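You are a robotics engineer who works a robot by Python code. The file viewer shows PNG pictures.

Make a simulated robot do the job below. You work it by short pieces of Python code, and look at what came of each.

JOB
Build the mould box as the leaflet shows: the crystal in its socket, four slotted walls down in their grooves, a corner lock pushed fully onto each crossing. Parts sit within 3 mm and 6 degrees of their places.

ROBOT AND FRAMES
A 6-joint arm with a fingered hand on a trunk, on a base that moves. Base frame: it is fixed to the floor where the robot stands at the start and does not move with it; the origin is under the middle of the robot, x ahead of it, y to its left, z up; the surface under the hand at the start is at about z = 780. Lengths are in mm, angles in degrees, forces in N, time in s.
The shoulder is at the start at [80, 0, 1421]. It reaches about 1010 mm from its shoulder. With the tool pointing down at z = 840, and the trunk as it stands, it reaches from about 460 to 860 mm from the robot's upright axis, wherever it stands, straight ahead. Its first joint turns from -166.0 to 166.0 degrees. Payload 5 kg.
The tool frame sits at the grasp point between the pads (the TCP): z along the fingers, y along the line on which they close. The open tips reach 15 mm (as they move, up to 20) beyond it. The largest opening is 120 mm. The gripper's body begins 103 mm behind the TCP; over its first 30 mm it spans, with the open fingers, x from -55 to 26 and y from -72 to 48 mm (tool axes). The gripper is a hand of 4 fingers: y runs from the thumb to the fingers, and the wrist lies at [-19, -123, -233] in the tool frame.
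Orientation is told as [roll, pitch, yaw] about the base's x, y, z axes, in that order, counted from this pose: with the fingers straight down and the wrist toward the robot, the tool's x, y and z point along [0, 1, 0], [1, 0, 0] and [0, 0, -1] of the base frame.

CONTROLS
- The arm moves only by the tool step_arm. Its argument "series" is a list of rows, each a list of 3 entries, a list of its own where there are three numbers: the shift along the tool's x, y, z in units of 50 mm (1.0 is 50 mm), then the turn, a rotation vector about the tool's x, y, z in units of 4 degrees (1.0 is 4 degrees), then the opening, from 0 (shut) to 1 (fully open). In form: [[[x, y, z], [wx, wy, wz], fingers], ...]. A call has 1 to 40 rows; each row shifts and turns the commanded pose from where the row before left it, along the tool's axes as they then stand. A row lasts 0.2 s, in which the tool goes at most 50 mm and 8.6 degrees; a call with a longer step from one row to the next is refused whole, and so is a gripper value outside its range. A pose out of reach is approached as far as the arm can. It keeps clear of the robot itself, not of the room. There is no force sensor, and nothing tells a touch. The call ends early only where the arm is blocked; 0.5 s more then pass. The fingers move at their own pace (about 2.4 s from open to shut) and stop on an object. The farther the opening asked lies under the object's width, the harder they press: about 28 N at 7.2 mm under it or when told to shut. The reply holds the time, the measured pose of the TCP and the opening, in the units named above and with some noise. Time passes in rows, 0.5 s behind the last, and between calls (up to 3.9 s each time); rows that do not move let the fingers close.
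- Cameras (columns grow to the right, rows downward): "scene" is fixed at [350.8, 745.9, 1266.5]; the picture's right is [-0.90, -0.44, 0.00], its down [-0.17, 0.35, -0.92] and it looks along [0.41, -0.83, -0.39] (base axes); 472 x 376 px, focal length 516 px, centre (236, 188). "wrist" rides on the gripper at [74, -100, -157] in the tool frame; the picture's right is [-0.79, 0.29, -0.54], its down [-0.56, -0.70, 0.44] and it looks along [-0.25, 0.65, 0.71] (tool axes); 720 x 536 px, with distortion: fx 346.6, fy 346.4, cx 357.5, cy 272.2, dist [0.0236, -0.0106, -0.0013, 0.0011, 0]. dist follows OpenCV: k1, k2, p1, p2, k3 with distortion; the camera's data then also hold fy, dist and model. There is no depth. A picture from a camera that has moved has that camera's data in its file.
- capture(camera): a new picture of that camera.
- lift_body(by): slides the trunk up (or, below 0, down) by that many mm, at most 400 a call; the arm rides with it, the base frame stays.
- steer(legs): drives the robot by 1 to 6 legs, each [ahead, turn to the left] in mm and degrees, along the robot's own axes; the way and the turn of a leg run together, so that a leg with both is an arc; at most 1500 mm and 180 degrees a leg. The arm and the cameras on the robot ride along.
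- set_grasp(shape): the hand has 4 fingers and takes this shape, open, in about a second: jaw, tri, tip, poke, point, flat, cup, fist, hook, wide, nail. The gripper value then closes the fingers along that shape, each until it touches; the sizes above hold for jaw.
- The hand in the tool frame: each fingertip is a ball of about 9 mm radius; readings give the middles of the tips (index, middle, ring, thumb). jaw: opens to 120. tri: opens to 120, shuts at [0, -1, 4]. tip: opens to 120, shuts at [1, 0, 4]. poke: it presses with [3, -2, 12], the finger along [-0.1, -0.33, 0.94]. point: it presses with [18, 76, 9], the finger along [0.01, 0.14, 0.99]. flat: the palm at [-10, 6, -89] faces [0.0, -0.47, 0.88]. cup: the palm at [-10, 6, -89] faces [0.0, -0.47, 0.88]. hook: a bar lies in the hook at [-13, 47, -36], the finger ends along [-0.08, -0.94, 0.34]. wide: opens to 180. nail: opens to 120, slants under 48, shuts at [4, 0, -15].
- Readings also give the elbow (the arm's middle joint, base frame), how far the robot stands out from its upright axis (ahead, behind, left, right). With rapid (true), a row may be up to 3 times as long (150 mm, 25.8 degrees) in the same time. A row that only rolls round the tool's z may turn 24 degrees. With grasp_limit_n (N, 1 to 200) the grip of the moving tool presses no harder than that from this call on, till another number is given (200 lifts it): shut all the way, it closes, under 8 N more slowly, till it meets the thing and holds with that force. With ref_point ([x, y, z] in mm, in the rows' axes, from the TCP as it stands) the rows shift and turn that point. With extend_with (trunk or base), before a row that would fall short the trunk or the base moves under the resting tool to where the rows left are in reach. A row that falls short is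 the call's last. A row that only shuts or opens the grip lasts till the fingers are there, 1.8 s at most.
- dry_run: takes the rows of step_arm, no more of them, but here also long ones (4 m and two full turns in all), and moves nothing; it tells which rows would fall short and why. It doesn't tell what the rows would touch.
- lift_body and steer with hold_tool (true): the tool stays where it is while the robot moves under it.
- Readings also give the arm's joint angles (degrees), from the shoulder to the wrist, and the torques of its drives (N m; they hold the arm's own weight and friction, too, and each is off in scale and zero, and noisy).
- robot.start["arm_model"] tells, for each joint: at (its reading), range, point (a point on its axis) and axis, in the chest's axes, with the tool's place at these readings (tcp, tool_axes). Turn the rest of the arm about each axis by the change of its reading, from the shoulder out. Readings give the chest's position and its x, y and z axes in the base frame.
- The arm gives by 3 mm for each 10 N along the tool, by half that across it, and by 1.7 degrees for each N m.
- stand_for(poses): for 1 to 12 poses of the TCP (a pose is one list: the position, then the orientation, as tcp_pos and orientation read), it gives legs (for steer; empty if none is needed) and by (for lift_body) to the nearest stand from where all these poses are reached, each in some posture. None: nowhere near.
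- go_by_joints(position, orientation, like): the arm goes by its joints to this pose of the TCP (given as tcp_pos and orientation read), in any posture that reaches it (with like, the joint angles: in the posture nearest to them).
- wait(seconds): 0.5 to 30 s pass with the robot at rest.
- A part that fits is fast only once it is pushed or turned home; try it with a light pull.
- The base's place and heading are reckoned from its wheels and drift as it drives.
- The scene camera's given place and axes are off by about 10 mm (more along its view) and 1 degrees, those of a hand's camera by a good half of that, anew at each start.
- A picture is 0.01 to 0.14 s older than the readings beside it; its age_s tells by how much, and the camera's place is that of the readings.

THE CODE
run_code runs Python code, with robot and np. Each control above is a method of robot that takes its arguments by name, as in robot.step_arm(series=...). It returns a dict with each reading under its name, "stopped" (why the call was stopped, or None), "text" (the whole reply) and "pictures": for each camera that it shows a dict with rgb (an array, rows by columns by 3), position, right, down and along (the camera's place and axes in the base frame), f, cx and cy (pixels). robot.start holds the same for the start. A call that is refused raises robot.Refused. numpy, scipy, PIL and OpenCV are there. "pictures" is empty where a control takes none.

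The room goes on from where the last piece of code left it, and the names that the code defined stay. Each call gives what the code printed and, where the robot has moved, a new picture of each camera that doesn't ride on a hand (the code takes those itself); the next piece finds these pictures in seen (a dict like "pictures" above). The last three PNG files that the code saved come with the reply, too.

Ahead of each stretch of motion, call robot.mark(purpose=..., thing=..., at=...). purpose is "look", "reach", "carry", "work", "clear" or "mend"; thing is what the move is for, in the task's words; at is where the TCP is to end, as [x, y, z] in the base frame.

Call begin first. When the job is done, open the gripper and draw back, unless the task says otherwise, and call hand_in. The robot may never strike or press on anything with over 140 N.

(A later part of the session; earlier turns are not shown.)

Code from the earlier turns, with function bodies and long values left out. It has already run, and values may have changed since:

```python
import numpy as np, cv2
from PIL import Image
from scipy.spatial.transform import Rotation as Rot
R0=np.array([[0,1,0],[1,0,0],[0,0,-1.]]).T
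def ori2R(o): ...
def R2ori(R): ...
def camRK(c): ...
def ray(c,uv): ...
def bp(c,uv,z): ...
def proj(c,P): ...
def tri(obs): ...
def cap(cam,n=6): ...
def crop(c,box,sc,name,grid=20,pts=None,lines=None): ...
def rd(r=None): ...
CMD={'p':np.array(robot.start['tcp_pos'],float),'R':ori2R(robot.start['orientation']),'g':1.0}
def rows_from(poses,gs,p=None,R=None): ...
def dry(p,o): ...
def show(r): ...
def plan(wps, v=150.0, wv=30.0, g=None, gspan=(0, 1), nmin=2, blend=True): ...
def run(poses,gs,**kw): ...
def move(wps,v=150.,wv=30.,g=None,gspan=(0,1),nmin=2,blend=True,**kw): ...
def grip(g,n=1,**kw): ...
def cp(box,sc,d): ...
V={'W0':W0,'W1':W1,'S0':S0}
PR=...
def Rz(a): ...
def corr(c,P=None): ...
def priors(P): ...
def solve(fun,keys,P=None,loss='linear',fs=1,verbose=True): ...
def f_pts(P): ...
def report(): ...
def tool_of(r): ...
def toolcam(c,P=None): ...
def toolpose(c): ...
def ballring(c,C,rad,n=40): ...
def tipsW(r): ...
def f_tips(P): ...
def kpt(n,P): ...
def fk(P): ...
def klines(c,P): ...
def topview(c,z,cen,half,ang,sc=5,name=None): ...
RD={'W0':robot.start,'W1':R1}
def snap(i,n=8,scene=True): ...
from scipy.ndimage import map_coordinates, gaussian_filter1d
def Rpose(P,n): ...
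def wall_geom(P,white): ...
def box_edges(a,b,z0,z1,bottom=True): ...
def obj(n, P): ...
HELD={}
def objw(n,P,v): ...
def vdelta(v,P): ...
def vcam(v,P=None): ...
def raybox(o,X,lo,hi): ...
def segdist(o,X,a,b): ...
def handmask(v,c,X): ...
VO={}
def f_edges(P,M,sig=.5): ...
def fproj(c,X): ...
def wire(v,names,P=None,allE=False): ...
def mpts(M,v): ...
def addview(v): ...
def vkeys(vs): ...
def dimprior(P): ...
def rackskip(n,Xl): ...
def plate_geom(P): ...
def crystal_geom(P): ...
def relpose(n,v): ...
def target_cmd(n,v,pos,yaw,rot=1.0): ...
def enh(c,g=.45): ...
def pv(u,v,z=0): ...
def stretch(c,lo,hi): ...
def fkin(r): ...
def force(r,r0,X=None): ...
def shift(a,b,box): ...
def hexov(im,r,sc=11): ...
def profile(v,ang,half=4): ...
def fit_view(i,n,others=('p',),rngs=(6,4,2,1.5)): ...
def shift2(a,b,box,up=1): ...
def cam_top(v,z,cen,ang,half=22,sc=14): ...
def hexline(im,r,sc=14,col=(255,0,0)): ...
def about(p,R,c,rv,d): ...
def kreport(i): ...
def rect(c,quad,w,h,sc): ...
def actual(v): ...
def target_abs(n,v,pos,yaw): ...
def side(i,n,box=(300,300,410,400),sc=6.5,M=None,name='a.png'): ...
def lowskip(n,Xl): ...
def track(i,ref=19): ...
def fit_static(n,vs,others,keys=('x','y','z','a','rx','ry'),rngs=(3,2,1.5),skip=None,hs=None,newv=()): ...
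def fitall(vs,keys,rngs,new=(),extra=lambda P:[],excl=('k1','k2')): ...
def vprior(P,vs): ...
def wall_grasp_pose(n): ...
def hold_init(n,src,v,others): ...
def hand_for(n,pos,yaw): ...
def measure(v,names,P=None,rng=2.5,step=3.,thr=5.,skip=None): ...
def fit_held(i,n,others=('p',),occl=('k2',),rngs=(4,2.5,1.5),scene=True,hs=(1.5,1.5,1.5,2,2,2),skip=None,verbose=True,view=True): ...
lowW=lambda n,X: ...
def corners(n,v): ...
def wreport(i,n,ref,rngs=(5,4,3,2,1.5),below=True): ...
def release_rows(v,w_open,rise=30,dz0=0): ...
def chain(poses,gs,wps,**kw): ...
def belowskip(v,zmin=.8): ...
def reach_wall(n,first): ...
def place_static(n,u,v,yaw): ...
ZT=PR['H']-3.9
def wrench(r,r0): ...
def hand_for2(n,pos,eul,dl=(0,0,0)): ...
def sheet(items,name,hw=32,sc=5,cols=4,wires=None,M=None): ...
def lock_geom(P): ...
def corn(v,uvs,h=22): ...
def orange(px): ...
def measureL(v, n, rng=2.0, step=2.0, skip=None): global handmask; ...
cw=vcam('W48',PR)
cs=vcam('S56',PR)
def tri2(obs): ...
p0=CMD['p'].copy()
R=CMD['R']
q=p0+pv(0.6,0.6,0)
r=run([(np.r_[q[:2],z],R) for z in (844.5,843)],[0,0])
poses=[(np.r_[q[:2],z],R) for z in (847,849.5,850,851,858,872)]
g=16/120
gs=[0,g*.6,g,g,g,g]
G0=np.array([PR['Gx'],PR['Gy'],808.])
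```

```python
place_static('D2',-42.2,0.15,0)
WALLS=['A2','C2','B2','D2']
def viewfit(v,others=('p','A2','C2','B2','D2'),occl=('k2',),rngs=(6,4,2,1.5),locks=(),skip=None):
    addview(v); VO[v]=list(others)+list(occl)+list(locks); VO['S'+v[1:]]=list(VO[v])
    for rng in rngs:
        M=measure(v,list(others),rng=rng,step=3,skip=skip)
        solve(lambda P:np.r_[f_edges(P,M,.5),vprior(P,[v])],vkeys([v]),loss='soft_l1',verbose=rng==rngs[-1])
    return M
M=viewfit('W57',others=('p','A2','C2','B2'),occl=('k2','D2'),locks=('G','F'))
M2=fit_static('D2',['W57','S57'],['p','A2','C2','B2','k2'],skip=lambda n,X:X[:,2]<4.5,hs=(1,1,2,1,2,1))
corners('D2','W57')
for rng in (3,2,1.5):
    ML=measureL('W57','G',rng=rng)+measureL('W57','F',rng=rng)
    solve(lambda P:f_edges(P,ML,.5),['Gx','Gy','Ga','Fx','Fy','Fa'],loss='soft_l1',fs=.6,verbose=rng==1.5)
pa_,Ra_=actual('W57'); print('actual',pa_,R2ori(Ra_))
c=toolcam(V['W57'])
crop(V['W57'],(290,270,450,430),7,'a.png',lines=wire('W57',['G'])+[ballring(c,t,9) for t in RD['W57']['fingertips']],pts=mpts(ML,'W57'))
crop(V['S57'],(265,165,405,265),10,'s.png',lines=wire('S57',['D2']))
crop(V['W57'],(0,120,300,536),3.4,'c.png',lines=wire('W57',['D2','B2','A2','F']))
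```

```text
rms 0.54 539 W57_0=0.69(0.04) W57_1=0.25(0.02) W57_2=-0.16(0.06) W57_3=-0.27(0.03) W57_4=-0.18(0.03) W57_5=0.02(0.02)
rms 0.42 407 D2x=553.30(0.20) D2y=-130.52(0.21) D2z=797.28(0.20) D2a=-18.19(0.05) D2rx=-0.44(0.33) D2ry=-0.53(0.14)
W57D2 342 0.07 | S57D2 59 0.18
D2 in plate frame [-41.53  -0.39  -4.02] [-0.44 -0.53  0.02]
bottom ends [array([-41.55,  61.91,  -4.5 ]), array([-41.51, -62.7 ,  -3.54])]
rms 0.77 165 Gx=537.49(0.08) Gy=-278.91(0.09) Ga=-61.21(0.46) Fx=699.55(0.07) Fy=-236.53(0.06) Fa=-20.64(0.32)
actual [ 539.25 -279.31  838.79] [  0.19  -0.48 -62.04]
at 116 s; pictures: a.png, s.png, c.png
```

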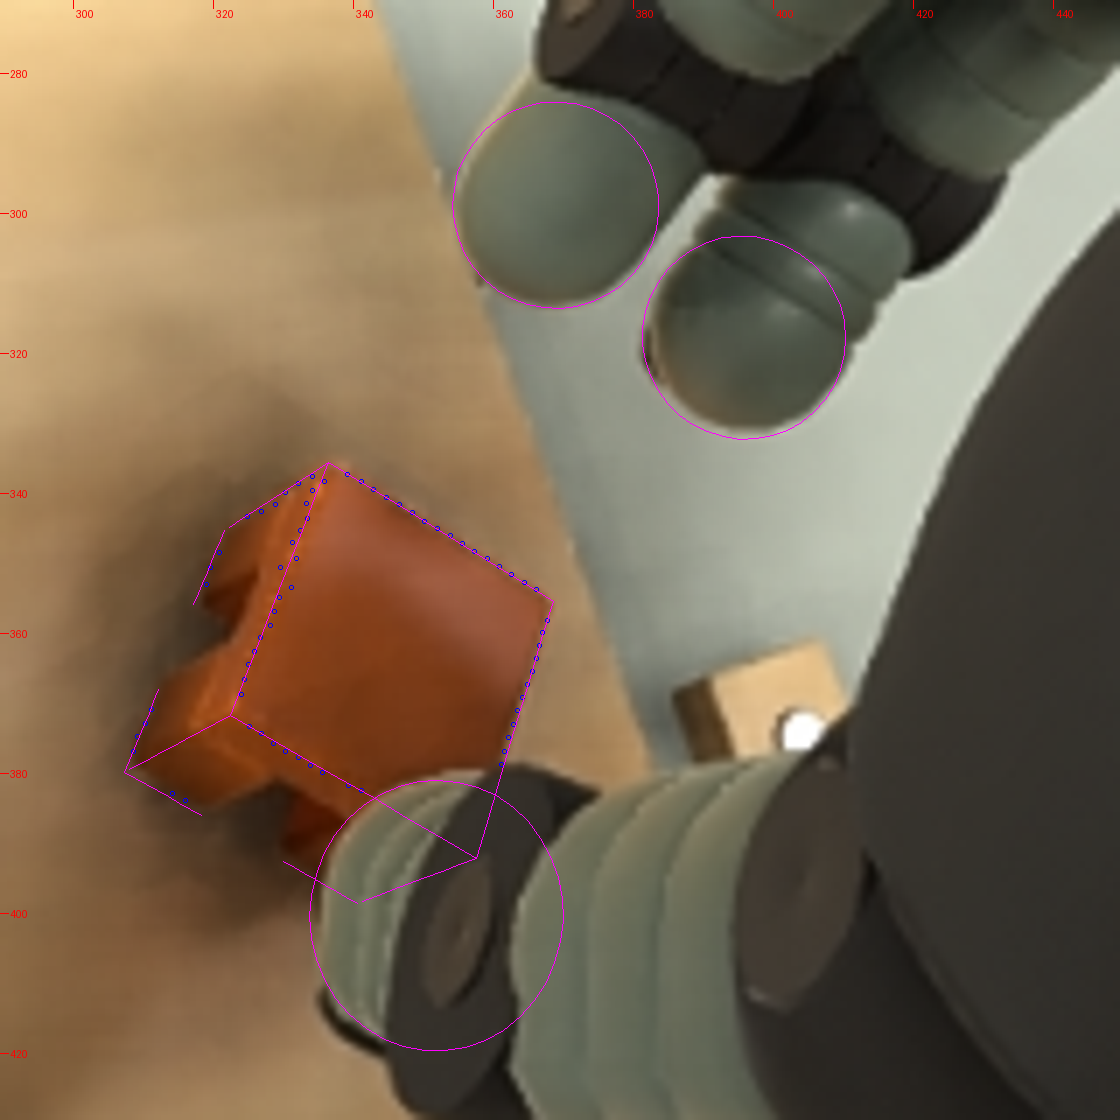

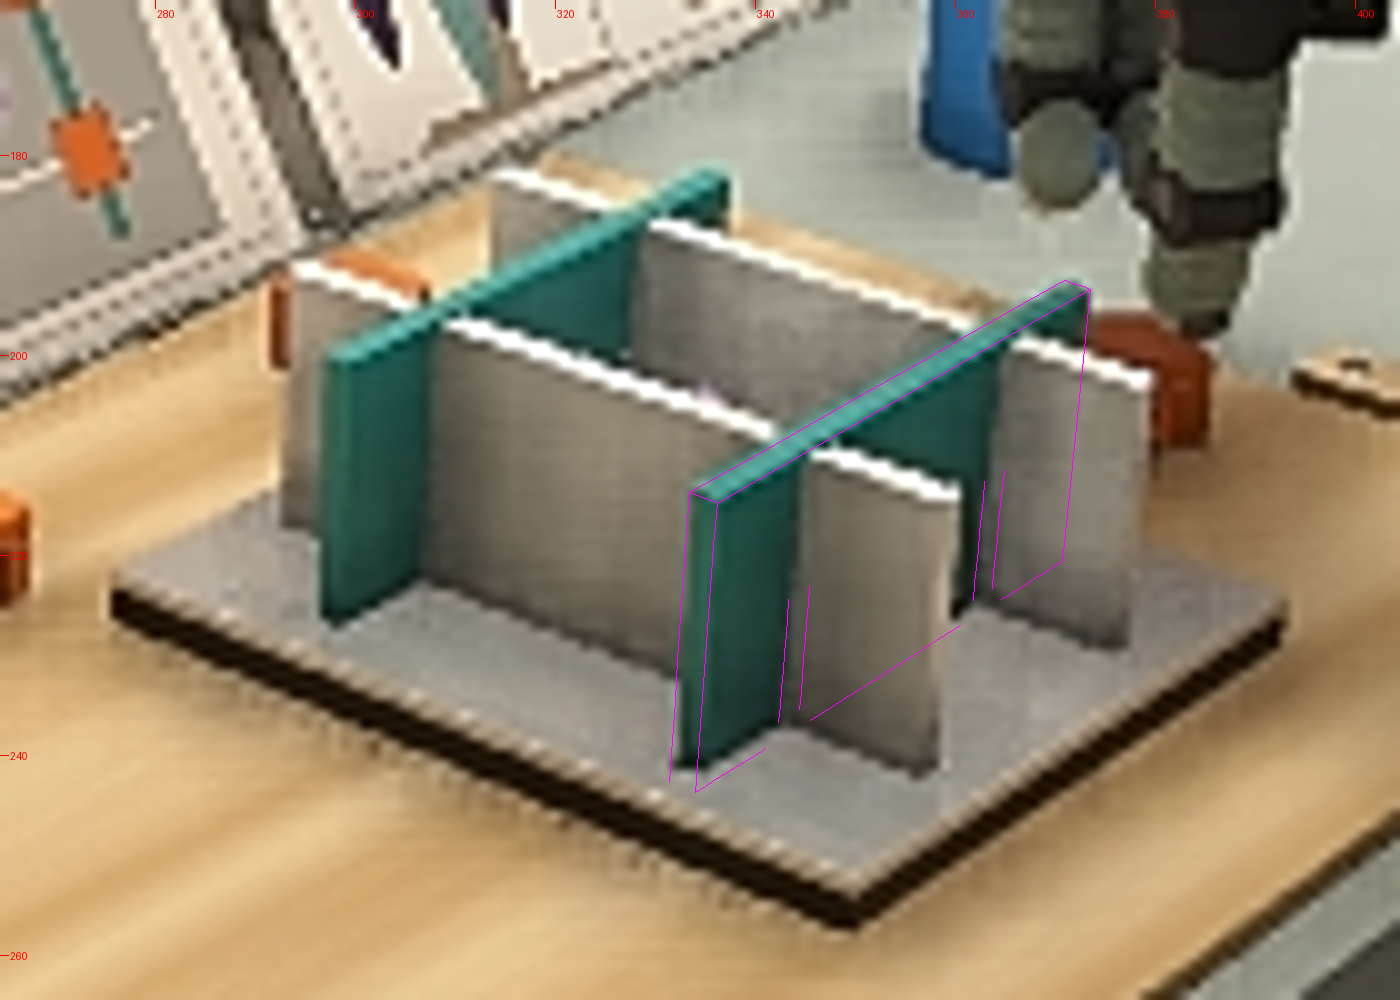

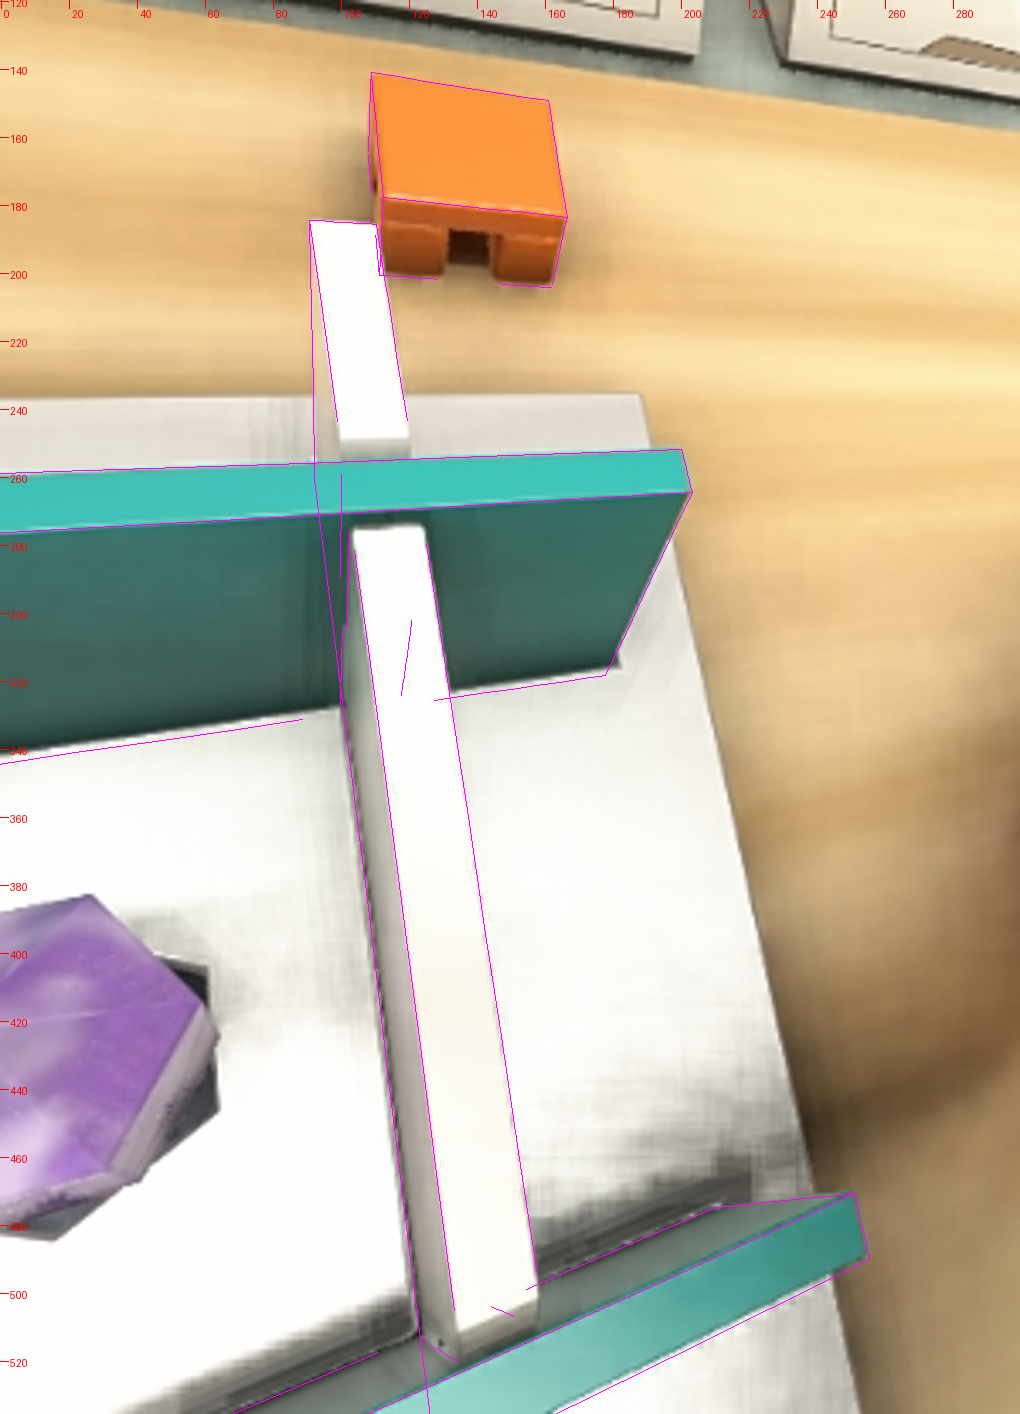

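```python
PR.update(Gx=537.45,Gy=-279.1,Ga=-61.7,Fx=699.2,Fy=-236.5,Fa=-20.4)
def lock_grasp(n,v,z=808.5):
    pa_,Ra_=actual(v); Rd=ori2R([0,0,PR[n+'a']]); pd=np.array([PR[n+'x'],PR[n+'y'],z])-Rd@[0.1,-1.1,0]
    return pd-(pa_-CMD['p']),Rd@Ra_.T@CMD['R']
pt,Rt=lock_grasp('G','W57'); print(pt,R2ori(Rt))
robot.mark(purpose='reach',thing='corner lock right of the plate',at=[float(x) for x in pt])
move([(pt+[0,0,14],Rt),(pt,Rt)],v=55,g=34/120,gspan=(.3,1))
snap(58)
M=viewfit('W58',locks=('G','F'))
pa_,Ra_=actual('W58'); print('actual',pa_,R2ori(Ra_))
for rng in (3,2,1.5):
    ML=measureL('W58','G',rng=rng)
    solve(lambda P:f_edges(P,ML,.5),['Gx','Gy','Ga'],loss='soft_l1',fs=.6,verbose=rng==1.5)
print('lock in tool',Ra_.T@(np.array([PR['Gx'],PR['Gy'],PR['z0']])-pa_))
c=toolcam(V['W58'])
crop(V['W58'],(290,270,450,430),7,'a.png',lines=wire('W58',['G'])+[ballring(c,t,9) for t in RD['W58']['fingertips']],pts=mpts(ML,'W58'))
```

```text
[ 536.02 -280.21  807.71] [ -0.19   0.48 -61.72]
t 117.5 tcp [536.0, -279.7, 808.4] ori [0.1, 0.5, -62.0] w 32.4 stopped None
  cmd [ 536.02 -280.21  807.71] [ -0.19   0.48 -61.72] tips [[10.5, 25.3, 4.6], [-11.5, 26.8, 5.3], [-33.3, -7.9, -65.1], [-0.5, -28.0, 3.8]]
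  q [25.5, 6.1, 0.0, 94.1, -22.0, -70.8, 38.4] tau [-1.51, 14.87, -2.33, 10.12, -0.77, 1.36, -0.12]
mount [  74.66  -99.31 -155.81]
rms 0.63 600 W58_0=0.48(0.04) W58_1=0.07(0.03) W58_2=1.61(0.06) W58_3=-0.40(0.03) W58_4=-0.32(0.03) W58_5=0.01(0.01)
actual [ 538.14 -279.11  807.82] [  0.25  -0.12 -61.93]
rms 0.89 78 Gx=537.55(0.08) Gy=-279.43(0.08) Ga=-61.65(0.51)
lock in tool [-0.76 -0.04 19.94]
at 117 s; pictures: scene, a.png
```

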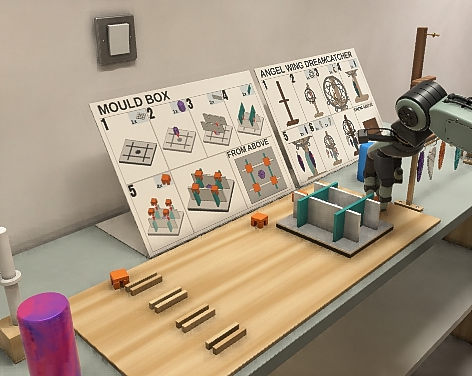

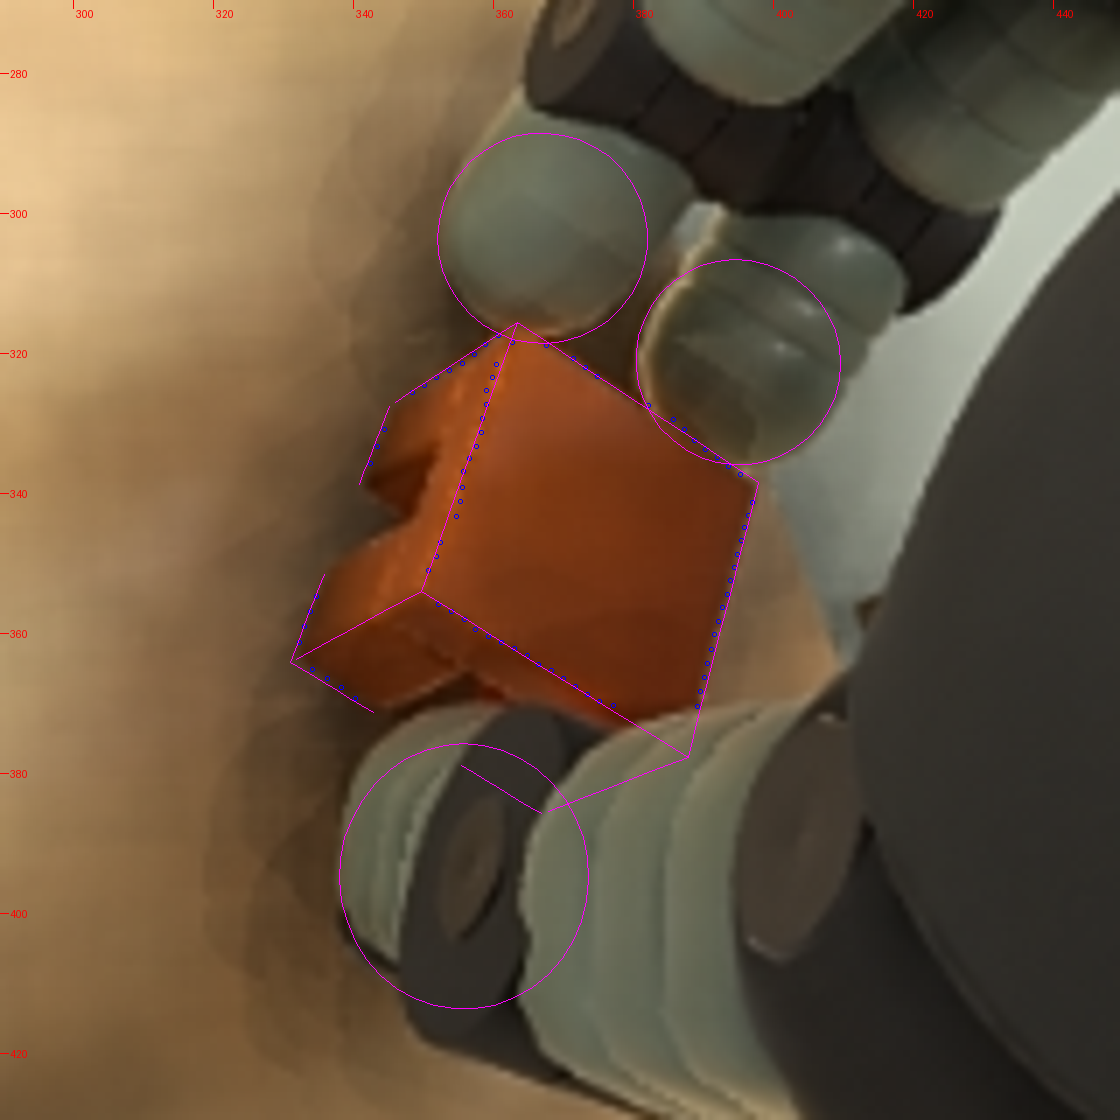

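```python
R=CMD['R']; p=CMD['p']+R@[-0.8,0.6,-0.5]
r=run([(p,R),(p,R),(p,R)],[27/120,0,0],grasp_limit_n=14)
snap(59)
M=viewfit('W59',locks=('G','F'))
pa_,Ra_=actual('W59'); print('actual',pa_,R2ori(Ra_))
for rng in (3,2,1.5):
    ML=measureL('W59','G',rng=rng)
    solve(lambda P:f_edges(P,ML,.5),['Gx','Gy','Ga'],loss='soft_l1',fs=.6,verbose=rng==1.5)
print('lock in tool',Ra_.T@(np.array([PR['Gx'],PR['Gy'],PR['z0']])-pa_))
c=toolcam(V['W59'])
crop(V['W59'],(310,280,430,400),9,'a.png',lines=wire('W59',['G'])+[ballring(c,t,9) for t in RD['W59']['fingertips']],pts=mpts(ML,'W59'))
```

```text
t 118.8 tcp [536.4, -281.2, 807.4] ori [0.1, 0.5, -62.0] w 23.6 stopped None
  cmd [ 535.61 -281.12  808.21] [ -0.19   0.48 -61.72] tips [[10.6, 18.6, 5.7], [-11.8, 20.1, 3.9], [-33.8, -9.1, -68.1], [0.6, -20.2, 3.1]]
  q [25.7, 6.1, 0.0, 94.1, -21.9, -70.6, 38.2] tau [-1.29, 14.81, -1.78, 9.55, -0.78, 1.32, -0.15]
mount [  73.08 -100.4  -158.7 ]
rms 0.65 603 W59_0=1.52(0.06) W59_1=0.37(0.04) W59_2=-0.51(0.06) W59_3=-0.27(0.03) W59_4=-0.21(0.06) W59_5=0.03(0.01)
actual [ 537.81 -280.45  807.85] [  0.2   -0.08 -61.92]
rms 0.81 69 Gx=538.26(0.07) Gy=-280.50(0.10) Ga=-61.55(0.50)
lock in tool [ 0.31  0.23 19.97]
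at 119 s; pictures: scene, a.png
```

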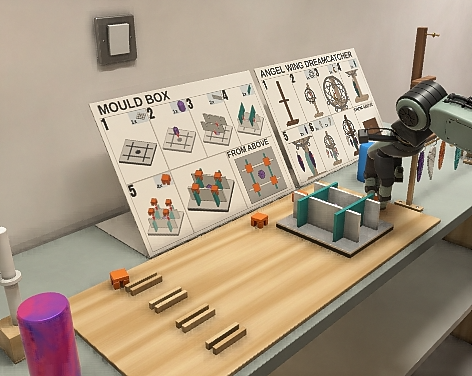

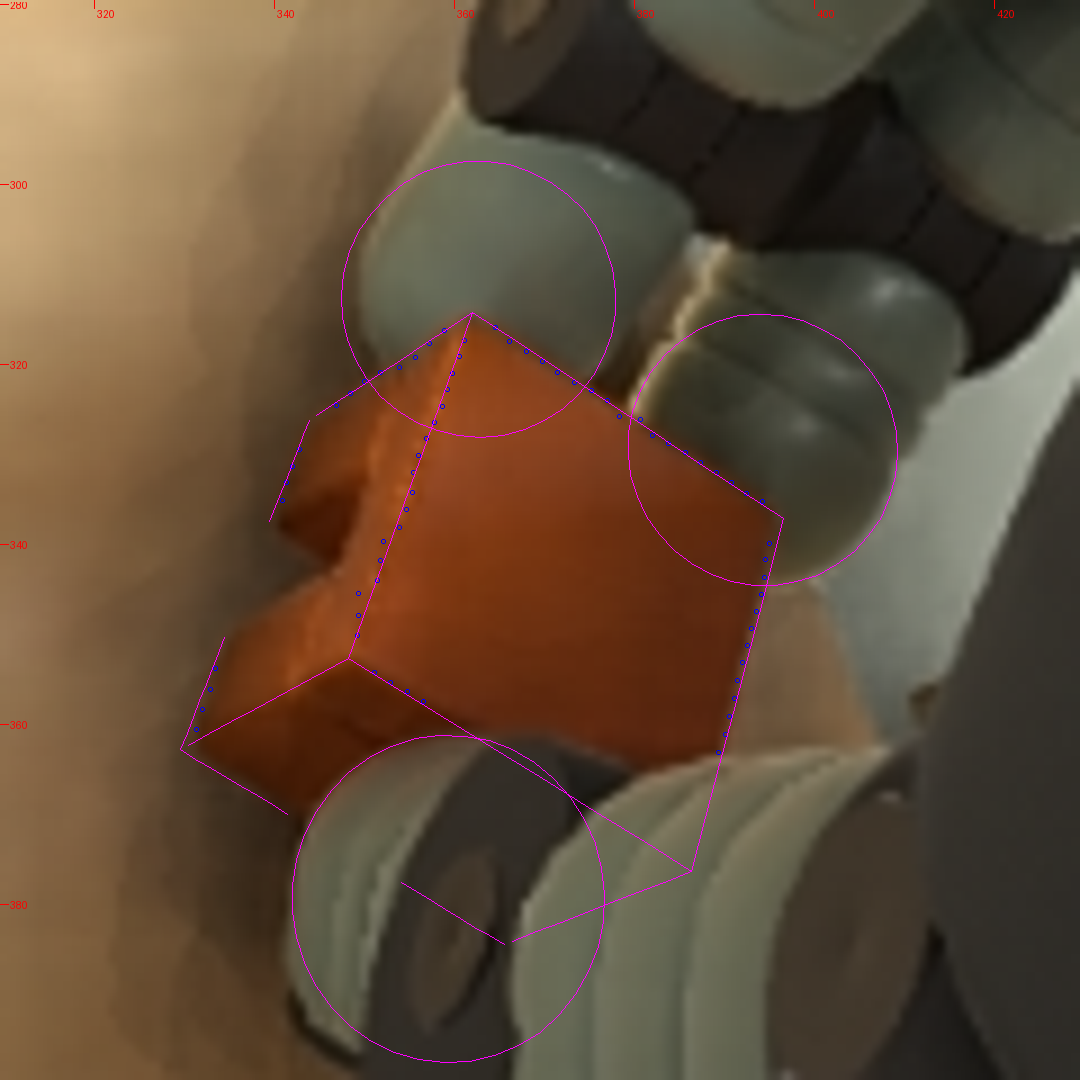

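```python
def crossing(wn,tn):
    out=[]
    _,_,Rp,tp=obj('p',PR); L=[]
    for n in (wn,tn):
        _,_,R,t=obj(n,PR); a=Rp.T@(R@[0,0,PR['H']]+t-tp); d=Rp.T@R@[0,1,0]; L.append((a,d))
    s=np.linalg.solve(np.c_[L[0][1][:2],-L[1][1][:2]],(L[1][0]-L[0][0])[:2])
    A=L[0][0]+s[0]*L[0][1];B=L[1][0]+s[1]*L[1][1]
    return np.r_[A[:2],max(A[2],B[2])],A[2],B[2]
for k in (('A2','D2'),('A2','B2'),('C2','B2'),('C2','D2')): print(k,crossing(*k))
def hold_lock(n,src,v):
    p,Rt=actual(v); Mh=Rt@R0.T; _,_,R,t=obj(src,PR); tl=Mh.T@(t-p); Rl=Mh.T@R
    rx,ry,a=Rot.from_matrix(Rl).as_euler('xyz',degrees=True)
    PR.update({n+'x':tl[0],n+'y':tl[1],n+'z':tl[2],n+'a':a,n+'rx':rx,n+'ry':ry}); print(n,tl,rx,ry,a)
hold_lock('G1','G','W59')
X=crossing('A2','D2')[0]
pt,Rt=hand_for('G1',(X[0],X[1],ZT+6),0); pt=pt-np.array([1.0,0,0]); print(pt,R2ori(Rt))
p0=CMD['p'].copy(); R=CMD['R']
robot.mark(purpose='carry',thing='corner lock to the near right crossing',at=[float(x) for x in pt])
move([(p0+[0,0,22],R),(p0+pv(-3,14,66),[0,0,-54]),(pt+pv(10,-42,12),[0,0,-30]),(pt+pv(0,-4,7),Rt),(pt,Rt)],v=120,wv=35)
snap(60); crop(V['W60'],(200,200,520,480),4,'a.png')
```

```text
('A2', 'D2') (array([-42.07, -32.82,  55.98]), np.float64(55.86545757860776), np.float64(55.98473842607954))
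('A2', 'B2') (array([ 41.7 , -32.73,  55.86]), np.float64(55.86265209026961), np.float64(55.56177841406559))
('C2', 'B2') (array([41.61, 32.86, 55.89]), np.float64(55.89290320944439), np.float64(55.83827509688263))
('C2', 'D2') (array([-42.09,  33.01,  56.01]), np.float64(56.01401919403166), np.float64(55.4779047706273))
G1 [  0.23   0.31 -19.97] -0.1951999062053131 0.07782458035172023 0.37062360804503497
[ 541.28 -161.42  883.12] [  0.2   -0.08 -18.58]
t 121.3 tcp [542.4, -161.6, 885.2] ori [0.2, -0.1, -18.8] w 23.0 stopped None
  cmd [ 541.28 -161.42  883.12] [  0.2   -0.08 -18.58] tips [[10.6, 18.6, 5.7], [-11.8, 20.1, 3.9], [-33.2, -4.9, -77.8], [0.6, -20.2, 3.1]]
  q [22.6, 0.3, 0.0, 113.8, 2.7, -77.1, -3.5] tau [-0.95, 13.0, -1.81, 9.41, 0.26, 1.64, -0.12]
mount [  72.71  -99.61 -157.22]
at 121 s; pictures: scene, a.png
```

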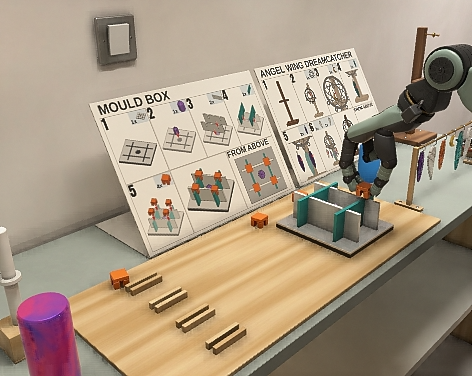

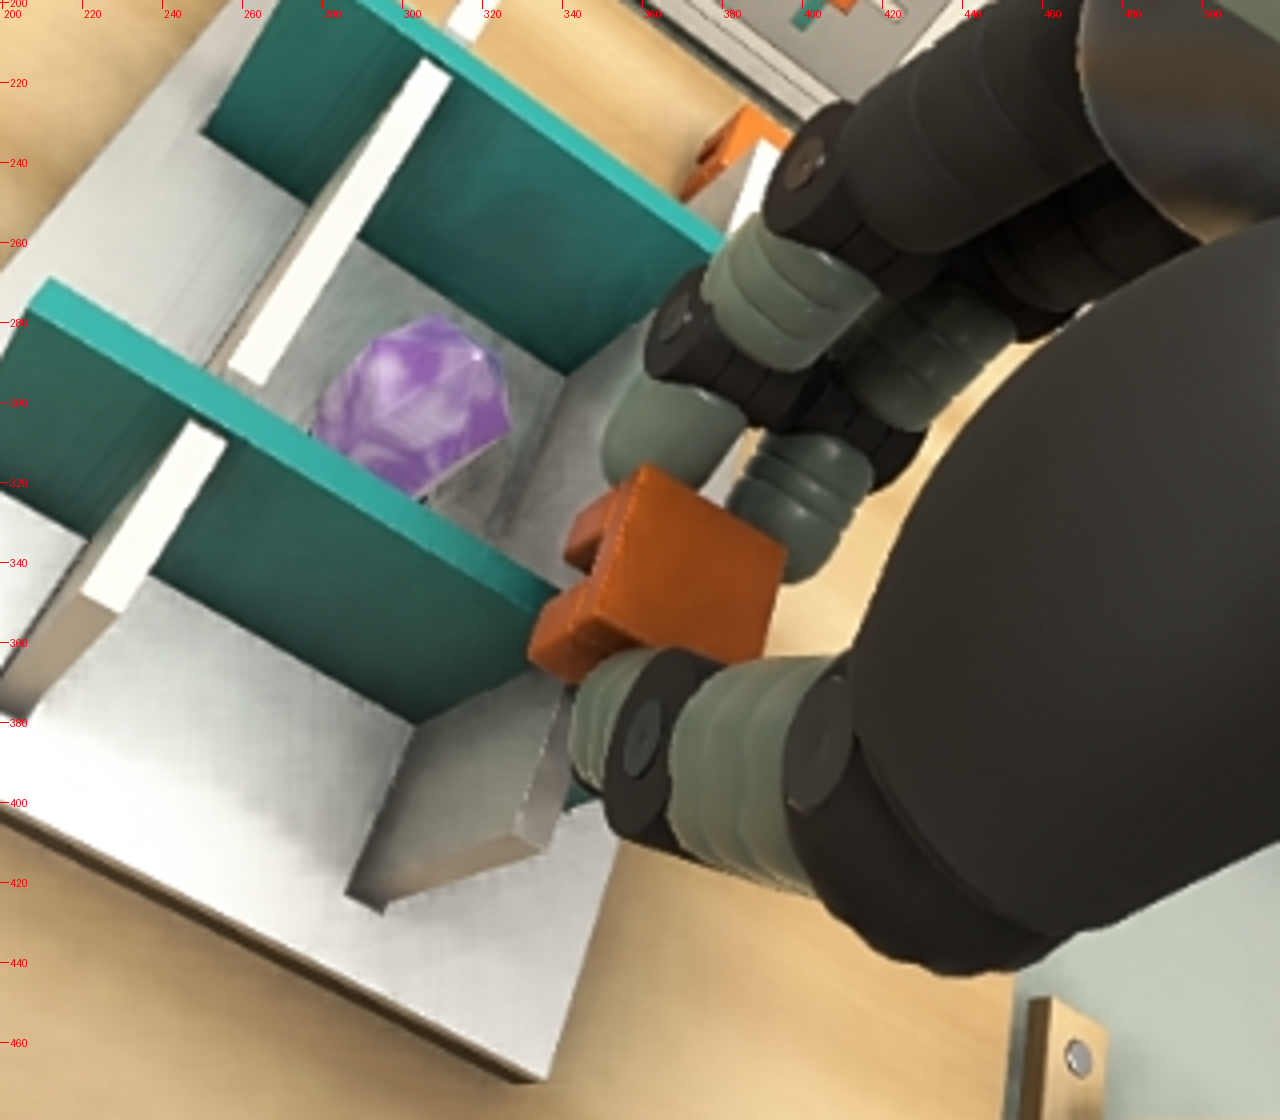

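```python
SG=np.array([[i,j,k] for i in(-1,1) for j in(-1,1) for k in(-1,1)],float)
PR.update(Lw_=26.,Lh_=20.5,Ls_=6.7,Lc_=6.,Lr_=0.9)
SHK=['Lw_','Lh_','Ls_','Lc_','Lr_']
def lock_parts(P):
    w,h,s,tc,r=[P[k] for k in SHK]; out=[np.array([0,0,h-tc/2])+SG*(np.array([w/2,w/2,tc/2])-r)]
    m=(w+s)/4; e=(w-s)/4
    for i in(-1,1):
        for j in(-1,1): out.append(np.array([i*m,j*m,(h-tc)/2])+SG*(np.array([e,e,(h-tc)/2])-r))
    return out
def Rc_(c): return np.array([c['right'],c['down'],c['along']],float)
def lpolys(v,n,P,Q,c=None):
    c=vcam(v,P) if c is None else c; _,_,R,t=objw(n,P,v); A=Q@Rc_(c); out=[]
    for X in lock_parts(P):
        Y=(X@R.T+t-c['position'])@A.T; uv=Y[:,:2]/Y[:,2:]*FV[v[0]]
        idx=cv2.convexHull(uv.astype(np.float32),returnPoints=False)[:,0]; pl=uv[idx]
        if np.sum(pl[:,0]*np.roll(pl[:,1],-1)-pl[:,1]*np.roll(pl[:,0],-1))<0: pl=pl[::-1]
        out.append((pl,P['Lr_']*FV[v[0]]/Y[:,2].mean()))
    return out
FV={'W':346.5,'S':516.}
def sdpoly(q,pl):
    a=pl;d=np.roll(pl,-1,0)-pl; w=q[:,None]-a[None]; t=np.clip((w*d).sum(2)/((d*d).sum(1)+1e-12),0,1)
    dist=np.linalg.norm(w-t[...,None]*d,axis=2).min(1); ins=((d[None,:,0]*w[...,1]-d[None,:,1]*w[...,0])>=0).all(1)
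    return np.where(ins,-dist,dist)
def sdall(q,ps): return np.array([sdpoly(q,pl)-r for pl,r in ps])
def lmeasure(v,n,rng=2.,step=1.,P=None,zmin=None,thumb=True):
    P=PR if P is None else P; c=vcam(v,P); _,_,R,t=objw(n,P,v); Rc=Rc_(c)
    z=Rc@(R@[0,0,10]+t-c['position']); D=np.linalg.norm(z); z/=D; x=np.cross([0,1,0],z); x/=np.linalg.norm(x); Q=np.array([x,np.cross(z,x),z])
    ps=lpolys(v,n,P,Q); q=[];nn=[];own=[]
    for k,(pl,r) in enumerate(ps):
        for a,b in zip(pl,np.roll(pl,-1,0)):
            L=np.linalg.norm(b-a)
            if L<1.5: continue
            m=max(1,int(L/step)); d=(b-a)/L; nr=np.array([d[1],-d[0]])
            for s in (np.arange(m)+.5)/m: q.append(a+(b-a)*s+nr*r); nn.append(nr); own.append(k)
    q=np.array(q);nn=np.array(nn)
    gap=2.2 if v[0]=='W' else 1.8
    ok=(sdall(q,ps).min(0)>-.05)&(sdall(q+nn*gap,ps).min(0)>gap*.75)
    q,nn=q[ok],nn[ok]
    toW=lambda q:c['position']+(np.c_[q/FV[v[0]],np.ones(len(q))]*D)@Q@Rc
    uv=proj(c,toW(q)); nm=proj(c,toW(q+nn*.5))-uv; tg=proj(c,toW(q+np.c_[-nn[:,1],nn[:,0]]*.5))-uv
    tg/=np.linalg.norm(tg,axis=1)[:,None]; n2=np.c_[-tg[:,1],tg[:,0]]; nm=n2*np.sign((n2*nm).sum(1))[:,None]
    img=V[v]['rgb'].astype(np.float32); off=np.arange(-rng-2.5,rng+2.51,.25)
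    G=(uv[:,None,None]+off[None,:,None,None]*nm[:,None,None]+np.array([-.5,0,.5])[None,None,:,None]*tg[:,None,None]).reshape(len(uv),-1,2).astype(np.float32)
    pr=cv2.remap(img,G[...,0],G[...,1],cv2.INTER_CUBIC).reshape(len(uv),len(off),3,3).mean(2)
    g=np.linalg.norm(gaussian_filter1d(pr,1.5,axis=1,order=1),axis=2)*4; ms=[]; kk=8 if v[0]=='W' else 6
    # things in front
    blk=np.zeros(len(uv),bool); X=toW(q+nn*1.0)
    for o in VO.get(v,[]):
        if o==n or o[0] in 'pb': continue
        _,Bs,Rb,tb=objw(o,P,v); Xn=c['position']+(X-c['position'])*(1-14/D)
        for lo,hi in Bs: blk|=raybox(Rb.T@(c['position']-tb),(Xn-tb)@Rb,np.array(lo)-.3,np.array(hi)+.3)
    if v[0]=='W' and thumb:
        ct=toolcam(V[v]); T=np.array(RD[v]['fingertips'][3]); Xt=ct['position']+ray(ct,uv)*400
        k1=T+[0,-15,-9]; k2=T+[0,-24,-34]
        for a,b,rad in((T,k1,10.3),(k1,k2,12.0),(k2,np.array([-10,-45,-110.]),17)): blk|=segdist(ct['position'],Xt,a,b)<rad
    for j in range(len(uv)):
        if blk[j] or not(3<uv[j,0]<img.shape[1]-4 and 3<uv[j,1]<img.shape[0]-4): continue
        pk=[k for k in range(kk,len(off)-kk) if g[j,k]>=g[j,k-1] and g[j,k]>g[j,k+1] and abs(off[k])<=rng and g[j,k]>6 and orange(pr[j,k-kk]) and not orange(pr[j,k+kk])]
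        if not pk: continue
        k=max(pk,key=lambda k:np.sqrt(g[j,k])*np.exp(-(off[k]/rng)**2))
        dk=.5*(g[j,k-1]-g[j,k+1])/(g[j,k-1]-2*g[j,k]+g[j,k+1]); ms.append(uv[j]+nm[j]*(off[k]+dk*.25))
    if not ms: return []
    ms=np.array(ms); Y=ray(c,ms)@Rc.T@Q.T
    return [(v,n,Q,Y[:,:2]/Y[:,2:]*FV[v[0]],ms)]
def f_sil(P,ML,sig=.5):
    return np.concatenate([(sdall(q,lpolys(v,n,P,Q)).min(0)-P.get('bias'+v[0],0))/sig for v,n,Q,q,ms in ML])
def lcontour(v,n,P=None):
    P=PR if P is None else P; c=vcam(v,P); _,_,R,t=objw(n,P,v); Rc=Rc_(c)
    z=Rc@(R@[0,0,10]+t-c['position']); D=np.linalg.norm(z); z/=D; x=np.cross([0,1,0],z); x/=np.linalg.norm(x); Q=np.array([x,np.cross(z,x),z])
    ps=lpolys(v,n,P,Q); L=[]
    for pl,r in ps:
        for a,b in zip(pl,np.roll(pl,-1,0)):
            l=np.linalg.norm(b-a)
            if l<.5: continue
            d=(b-a)/l; q=a+(b-a)*np.linspace(0,1,20)[:,None]+np.array([d[1],-d[0]])*r; q=q[sdall(q,ps).min(0)>-.05]
            if len(q)>1: L.append(proj(c,c['position']+(np.c_[q/FV[v[0]],np.ones(len(q))]*D)@Q@Rc))
    return L
SV={'E':['W5','W23','W42','W44','W45','W46','W49','W52','S35','S24'],'F':['W36','W57','W58','S24'],'J':['W41','W47','S46','S52']}
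PR.update(biasW=0.,biasS=0.)
for rng in (2,1.5,1.2):
    ML=[m for n in SV for v in SV[n] for m in lmeasure(v,n,rng=rng)]
    solve(lambda P:f_sil(P,ML),[n+k for n in SV for k in 'xya']+['Lw_','Lh_','Ls_','Lr_','biasS'],loss='soft_l1',fs=.6,verbose=True)
print(' | '.join(f"{m[0]}{m[1]} {len(m[3])} {np.median(abs(f_sil(PR,[m],1))):.2f}" for m in ML))
def lsheet(items,name,ML,hw=32,sc=7,cols=3):
    rows=-(-len(items)//cols); S=Image.new('RGB',(cols*2*hw*sc,rows*2*hw*sc))
    for i,(v,n) in enumerate(items):
        _,_,R,t=objw(n,PR,v); x0,y0=proj(vcam(v,PR),(R@[0,0,10]+t)[None])[0].astype(int); h=hw if v[0]=='W' else hw//2; s=sc*hw//h
        pts=[p for m in ML if m[0]==v and m[1]==n for p in m[4]]
        S.paste(crop(V[v],(x0-h,y0-h,x0+h,y0+h),s,None,grid=10,lines=lcontour(v,n),pts=pts),((i%cols)*2*hw*sc,(i//cols)*2*hw*sc))
    S.save(name)
lsheet([('W44','E'),('W5','E'),('W57','F'),('W36','F'),('W41','J'),('S24','F')],'a.png',ML)
```

```text
rms 0.58 1739 Ex=733.35(0.07) Ey=-96.58(0.03) Ea=-10.45(0.14) Fx=699.56(0.07) Fy=-236.57(0.04) Fa=-20.92(0.19) Jx=854.54(0.11) Jy=193.67(0.08) Ja=-35.71(0.32) Lw_=25.79(0.04) Lh_=20.80(0.12) Ls_=6.90(0.13) Lr_=1.33(0.13) biasS=-0.10(0.04)
rms 0.53 1591 Ex=733.40(0.08) Ey=-96.59(0.03) Ea=-10.41(0.14) Fx=699.61(0.08) Fy=-236.60(0.04) Fa=-20.92(0.20) Jx=854.60(0.11) Jy=193.64(0.09) Ja=-35.66(0.33) Lw_=25.75(0.05) Lh_=20.67(0.14) Ls_=6.89(0.15) Lr_=1.11(0.16) biasS=-0.10(0.05)
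rms 0.48 1640 Ex=733.40(0.08) Ey=-96.58(0.03) Ea=-10.45(0.14) Fx=699.62(0.08) Fy=-236.59(0.04) Fa=-20.92(0.19) Jx=854.55(0.11) Jy=193.65(0.09) Ja=-35.76(0.32) Lw_=25.77(0.05) Lh_=20.68(0.14) Ls_=6.97(0.14) Lr_=1.13(0.16) biasS=-0.09(0.04)
W5E 107 0.15 | W23E 107 0.08 | W42E 106 0.18 | W44E 143 0.15 | W45E 139 0.11 | W46E 118 0.14 | W49E 92 0.08 | W52E 105 0.16 | S35E 40 0.10 | S24E 40 0.08 | W36F 107 0.22 | W57F 121 0.11 | W58F 117 0.17 | S24F 35 0.21 | W41J 113 0.12 | W47J 68 0.17 | S46J 41 0.10 | S52J 41 0.13
at 121 s; pictures: a.png
```

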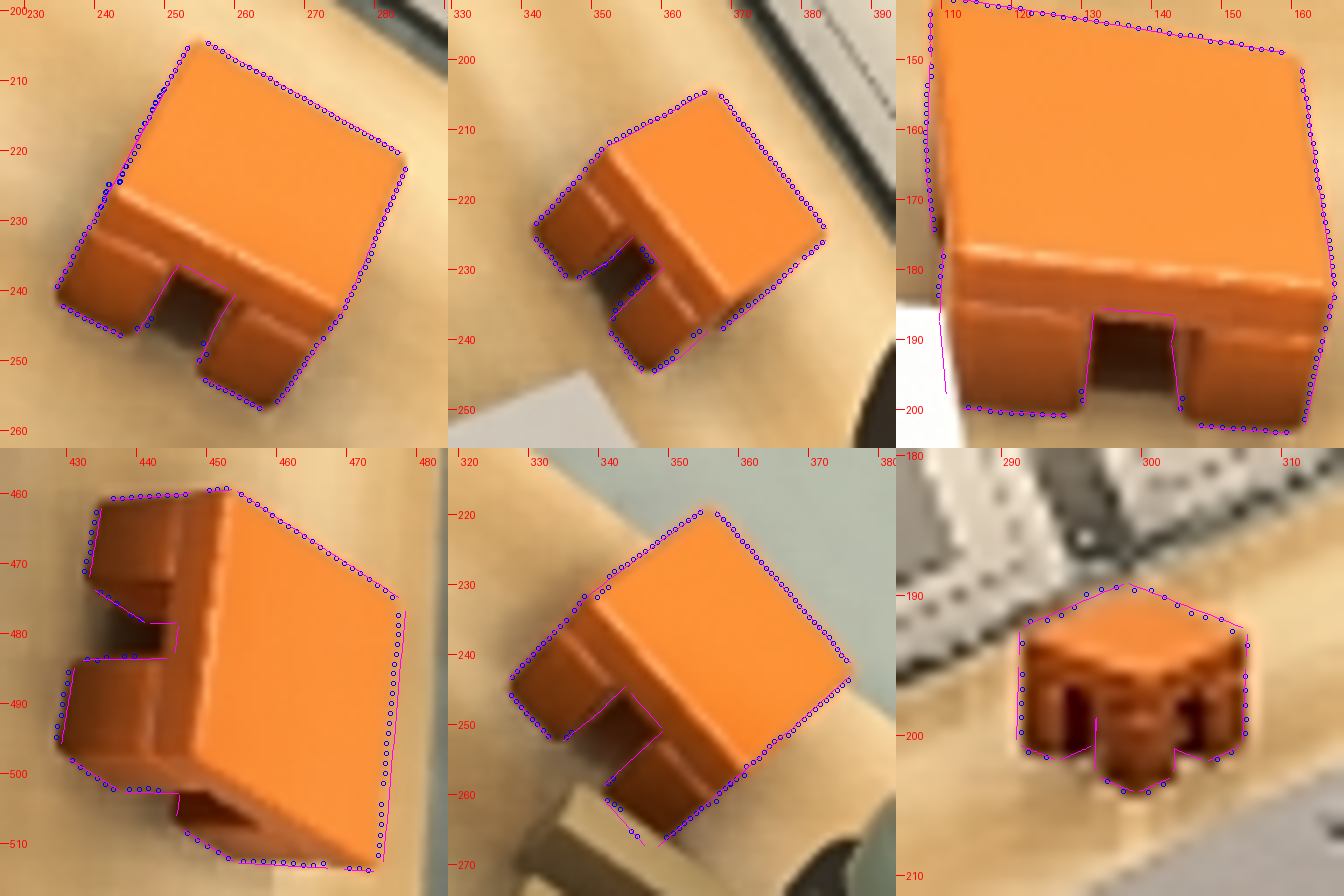

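```python
PLACED=[]
def lreport(i,n,X,ref=None,hs=(1,1,1,2,2,2),rngs=(3,2,1.3),pic=True):
    w,s_=f'W{i}',f'S{i}'; HELD[w]={n};HELD[s_]={n}
    sk=lambda m,Xl:(Xl[:,2]<4.5) if m[0] in 'ABCD' else np.zeros(len(Xl),bool)
    viewfit(w,locks=[n]+PLACED,skip=sk)
    hk=[n+k for k in ['x','y','z','a','rx','ry']]; h0=np.array([PR[k] for k in hk])
    for j,rng in enumerate(rngs):
        M=measure(w,['p']+WALLS,rng=1.5,step=3,skip=sk); ML=lmeasure(w,n,rng=rng)+(lmeasure(s_,n,rng=1.3) if j else [])
        solve(lambda P:np.r_[f_edges(P,M,.5),f_sil(P,ML,.5),vprior(P,[w]),(np.array([P[k] for k in hk])-h0)/np.array(hs)],hk+vkeys([w]),loss='soft_l1',fs=.6,verbose=j==len(rngs)-1)
    print(' | '.join(f"{m[0]}{m[1]} {len(m[2])} {np.median(abs(f_edges(PR,[m],1))):.2f}" for m in M),'||',' | '.join(f"{m[0]}{m[1]} {len(m[3])} {np.median(abs(f_sil(PR,[m],1))):.2f}" for m in ML))
    t,e=relpose(n,w); print('lock - crossing',t-X,'tilt/yaw',e,' hand-cmd (plate)',Rz(PR['pa']).T@(actual(w)[0]-CMD['p']))
    if ref: print('force',force(RD[w],RD[ref])[0])
    if pic:
        _,_,R,tt=objw(n,PR,w); x0,y0=proj(vcam(s_,PR),(R@[0,0,10]+tt)[None])[0].astype(int)
        a=crop(V[w],(305,295,415,405),8,None,grid=10,lines=lcontour(w,n)+wire(w,WALLS),pts=[p for m in ML if m[0]==w for p in m[4]])
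        b=crop(V[s_],(x0-20,y0-18,x0+20,y0+26),20,None,grid=10,lines=lcontour(s_,n),pts=[p for m in ML if m[0]==s_ for p in m[4]])
        S=Image.new('RGB',(1680,880)); S.paste(a,(0,0)); S.paste(b,(880,0)); S.save('c.png')
    return t-X,e
X=crossing('A2','D2')[0]
d,e=lreport(60,'G1',X)
```

```text
rms 0.68 580 W60_0=-0.07(0.06) W60_1=0.85(0.05) W60_2=0.06(0.10) W60_3=-0.29(0.04) W60_4=0.07(0.04) W60_5=0.04(0.02)
rms 0.65 730 G1x=0.04(0.25) G1y=-0.44(0.16) G1z=-19.90(0.31) G1a=0.65(0.43) G1rx=-2.43(0.64) G1ry=-0.10(0.74) W60_0=-0.06(0.06) W60_1=0.85(0.06) W60_2=0.07(0.11) W60_3=-0.29(0.04) W60_4=0.07(0.04) W60_5=0.05(0.03)
W60p 185 0.16 | W60A2 65 0.32 | W60C2 129 0.18 | W60B2 93 0.20 | W60D2 102 0.09 || W60G1 115 0.09 | S60G1 29 0.18
lock - crossing [-0.48  0.36  6.87] tilt/yaw [-2.24 -0.26  0.19]  hand-cmd (plate) [0.65 1.42 0.93]
at 121 s; pictures: c.png
```

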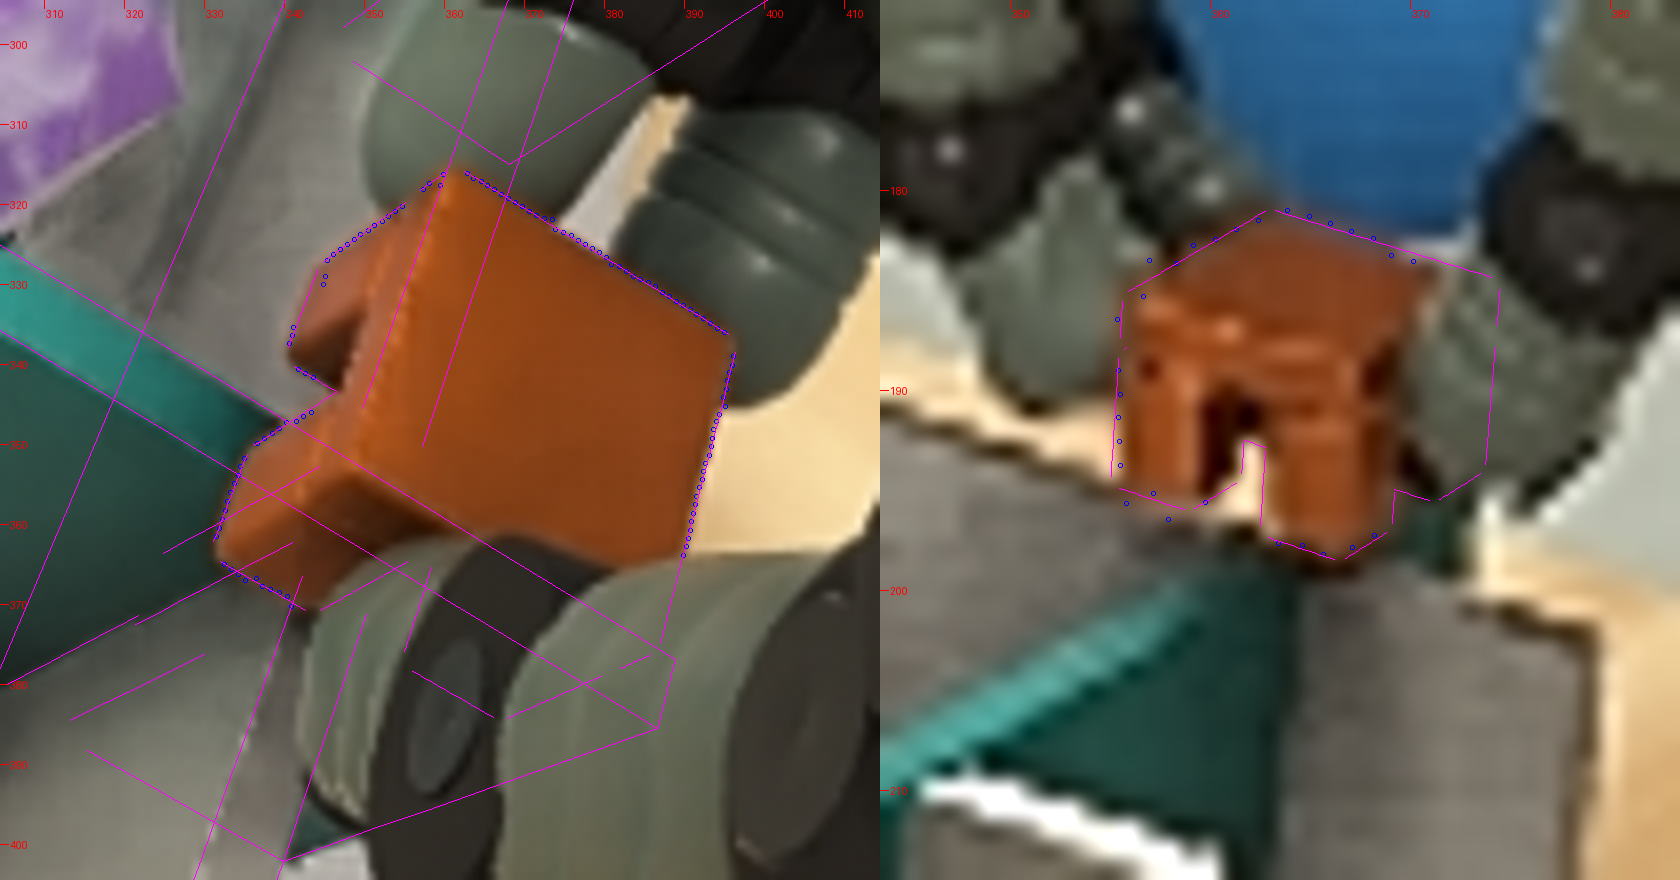

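```python
sv=dict(PR)
for v in ('W57','W58','W59'):
    PR.update(Gz=PR['z0'],Grx=0.,Gry=0.)
    for rng in (2.5,1.5,1.2):
        ML=lmeasure(v,'G',rng=rng)
        hk=['Gx','Gy','Ga','Grx','Gry','Gz']
        solve(lambda P:np.r_[f_sil(P,ML),(P['Gz']-P['z0'])/.5],hk,loss='soft_l1',fs=.6,verbose=rng==1.2)
for k in ('Gz','Grx','Gry'): PR.pop(k)
a=crop(V['W59'],(315,300,415,390),8,None,grid=10); b=crop(V['W60'],(315,300,415,390),8,None,grid=10)
S=Image.new('RGB',(1600,720)); S.paste(a,(0,0)); S.paste(b,(800,0)); S.save('a.png')
```

```text
rms 0.4 125 Gx=537.72(0.12) Gy=-279.65(0.30) Ga=-61.77(0.40) Grx=-0.82(0.68) Gry=-2.14(0.90) Gz=787.72(0.45)
rms 0.56 125 Gx=537.55(0.11) Gy=-279.96(0.35) Ga=-62.13(0.43) Grx=-0.50(0.59) Gry=-0.45(1.02) Gz=787.39(0.38)
rms 0.5 121 Gx=538.21(0.13) Gy=-281.15(0.33) Ga=-61.05(0.46) Grx=-0.42(0.62) Gry=0.31(1.07) Gz=787.25(0.38)
at 121 s; pictures: a.png
```

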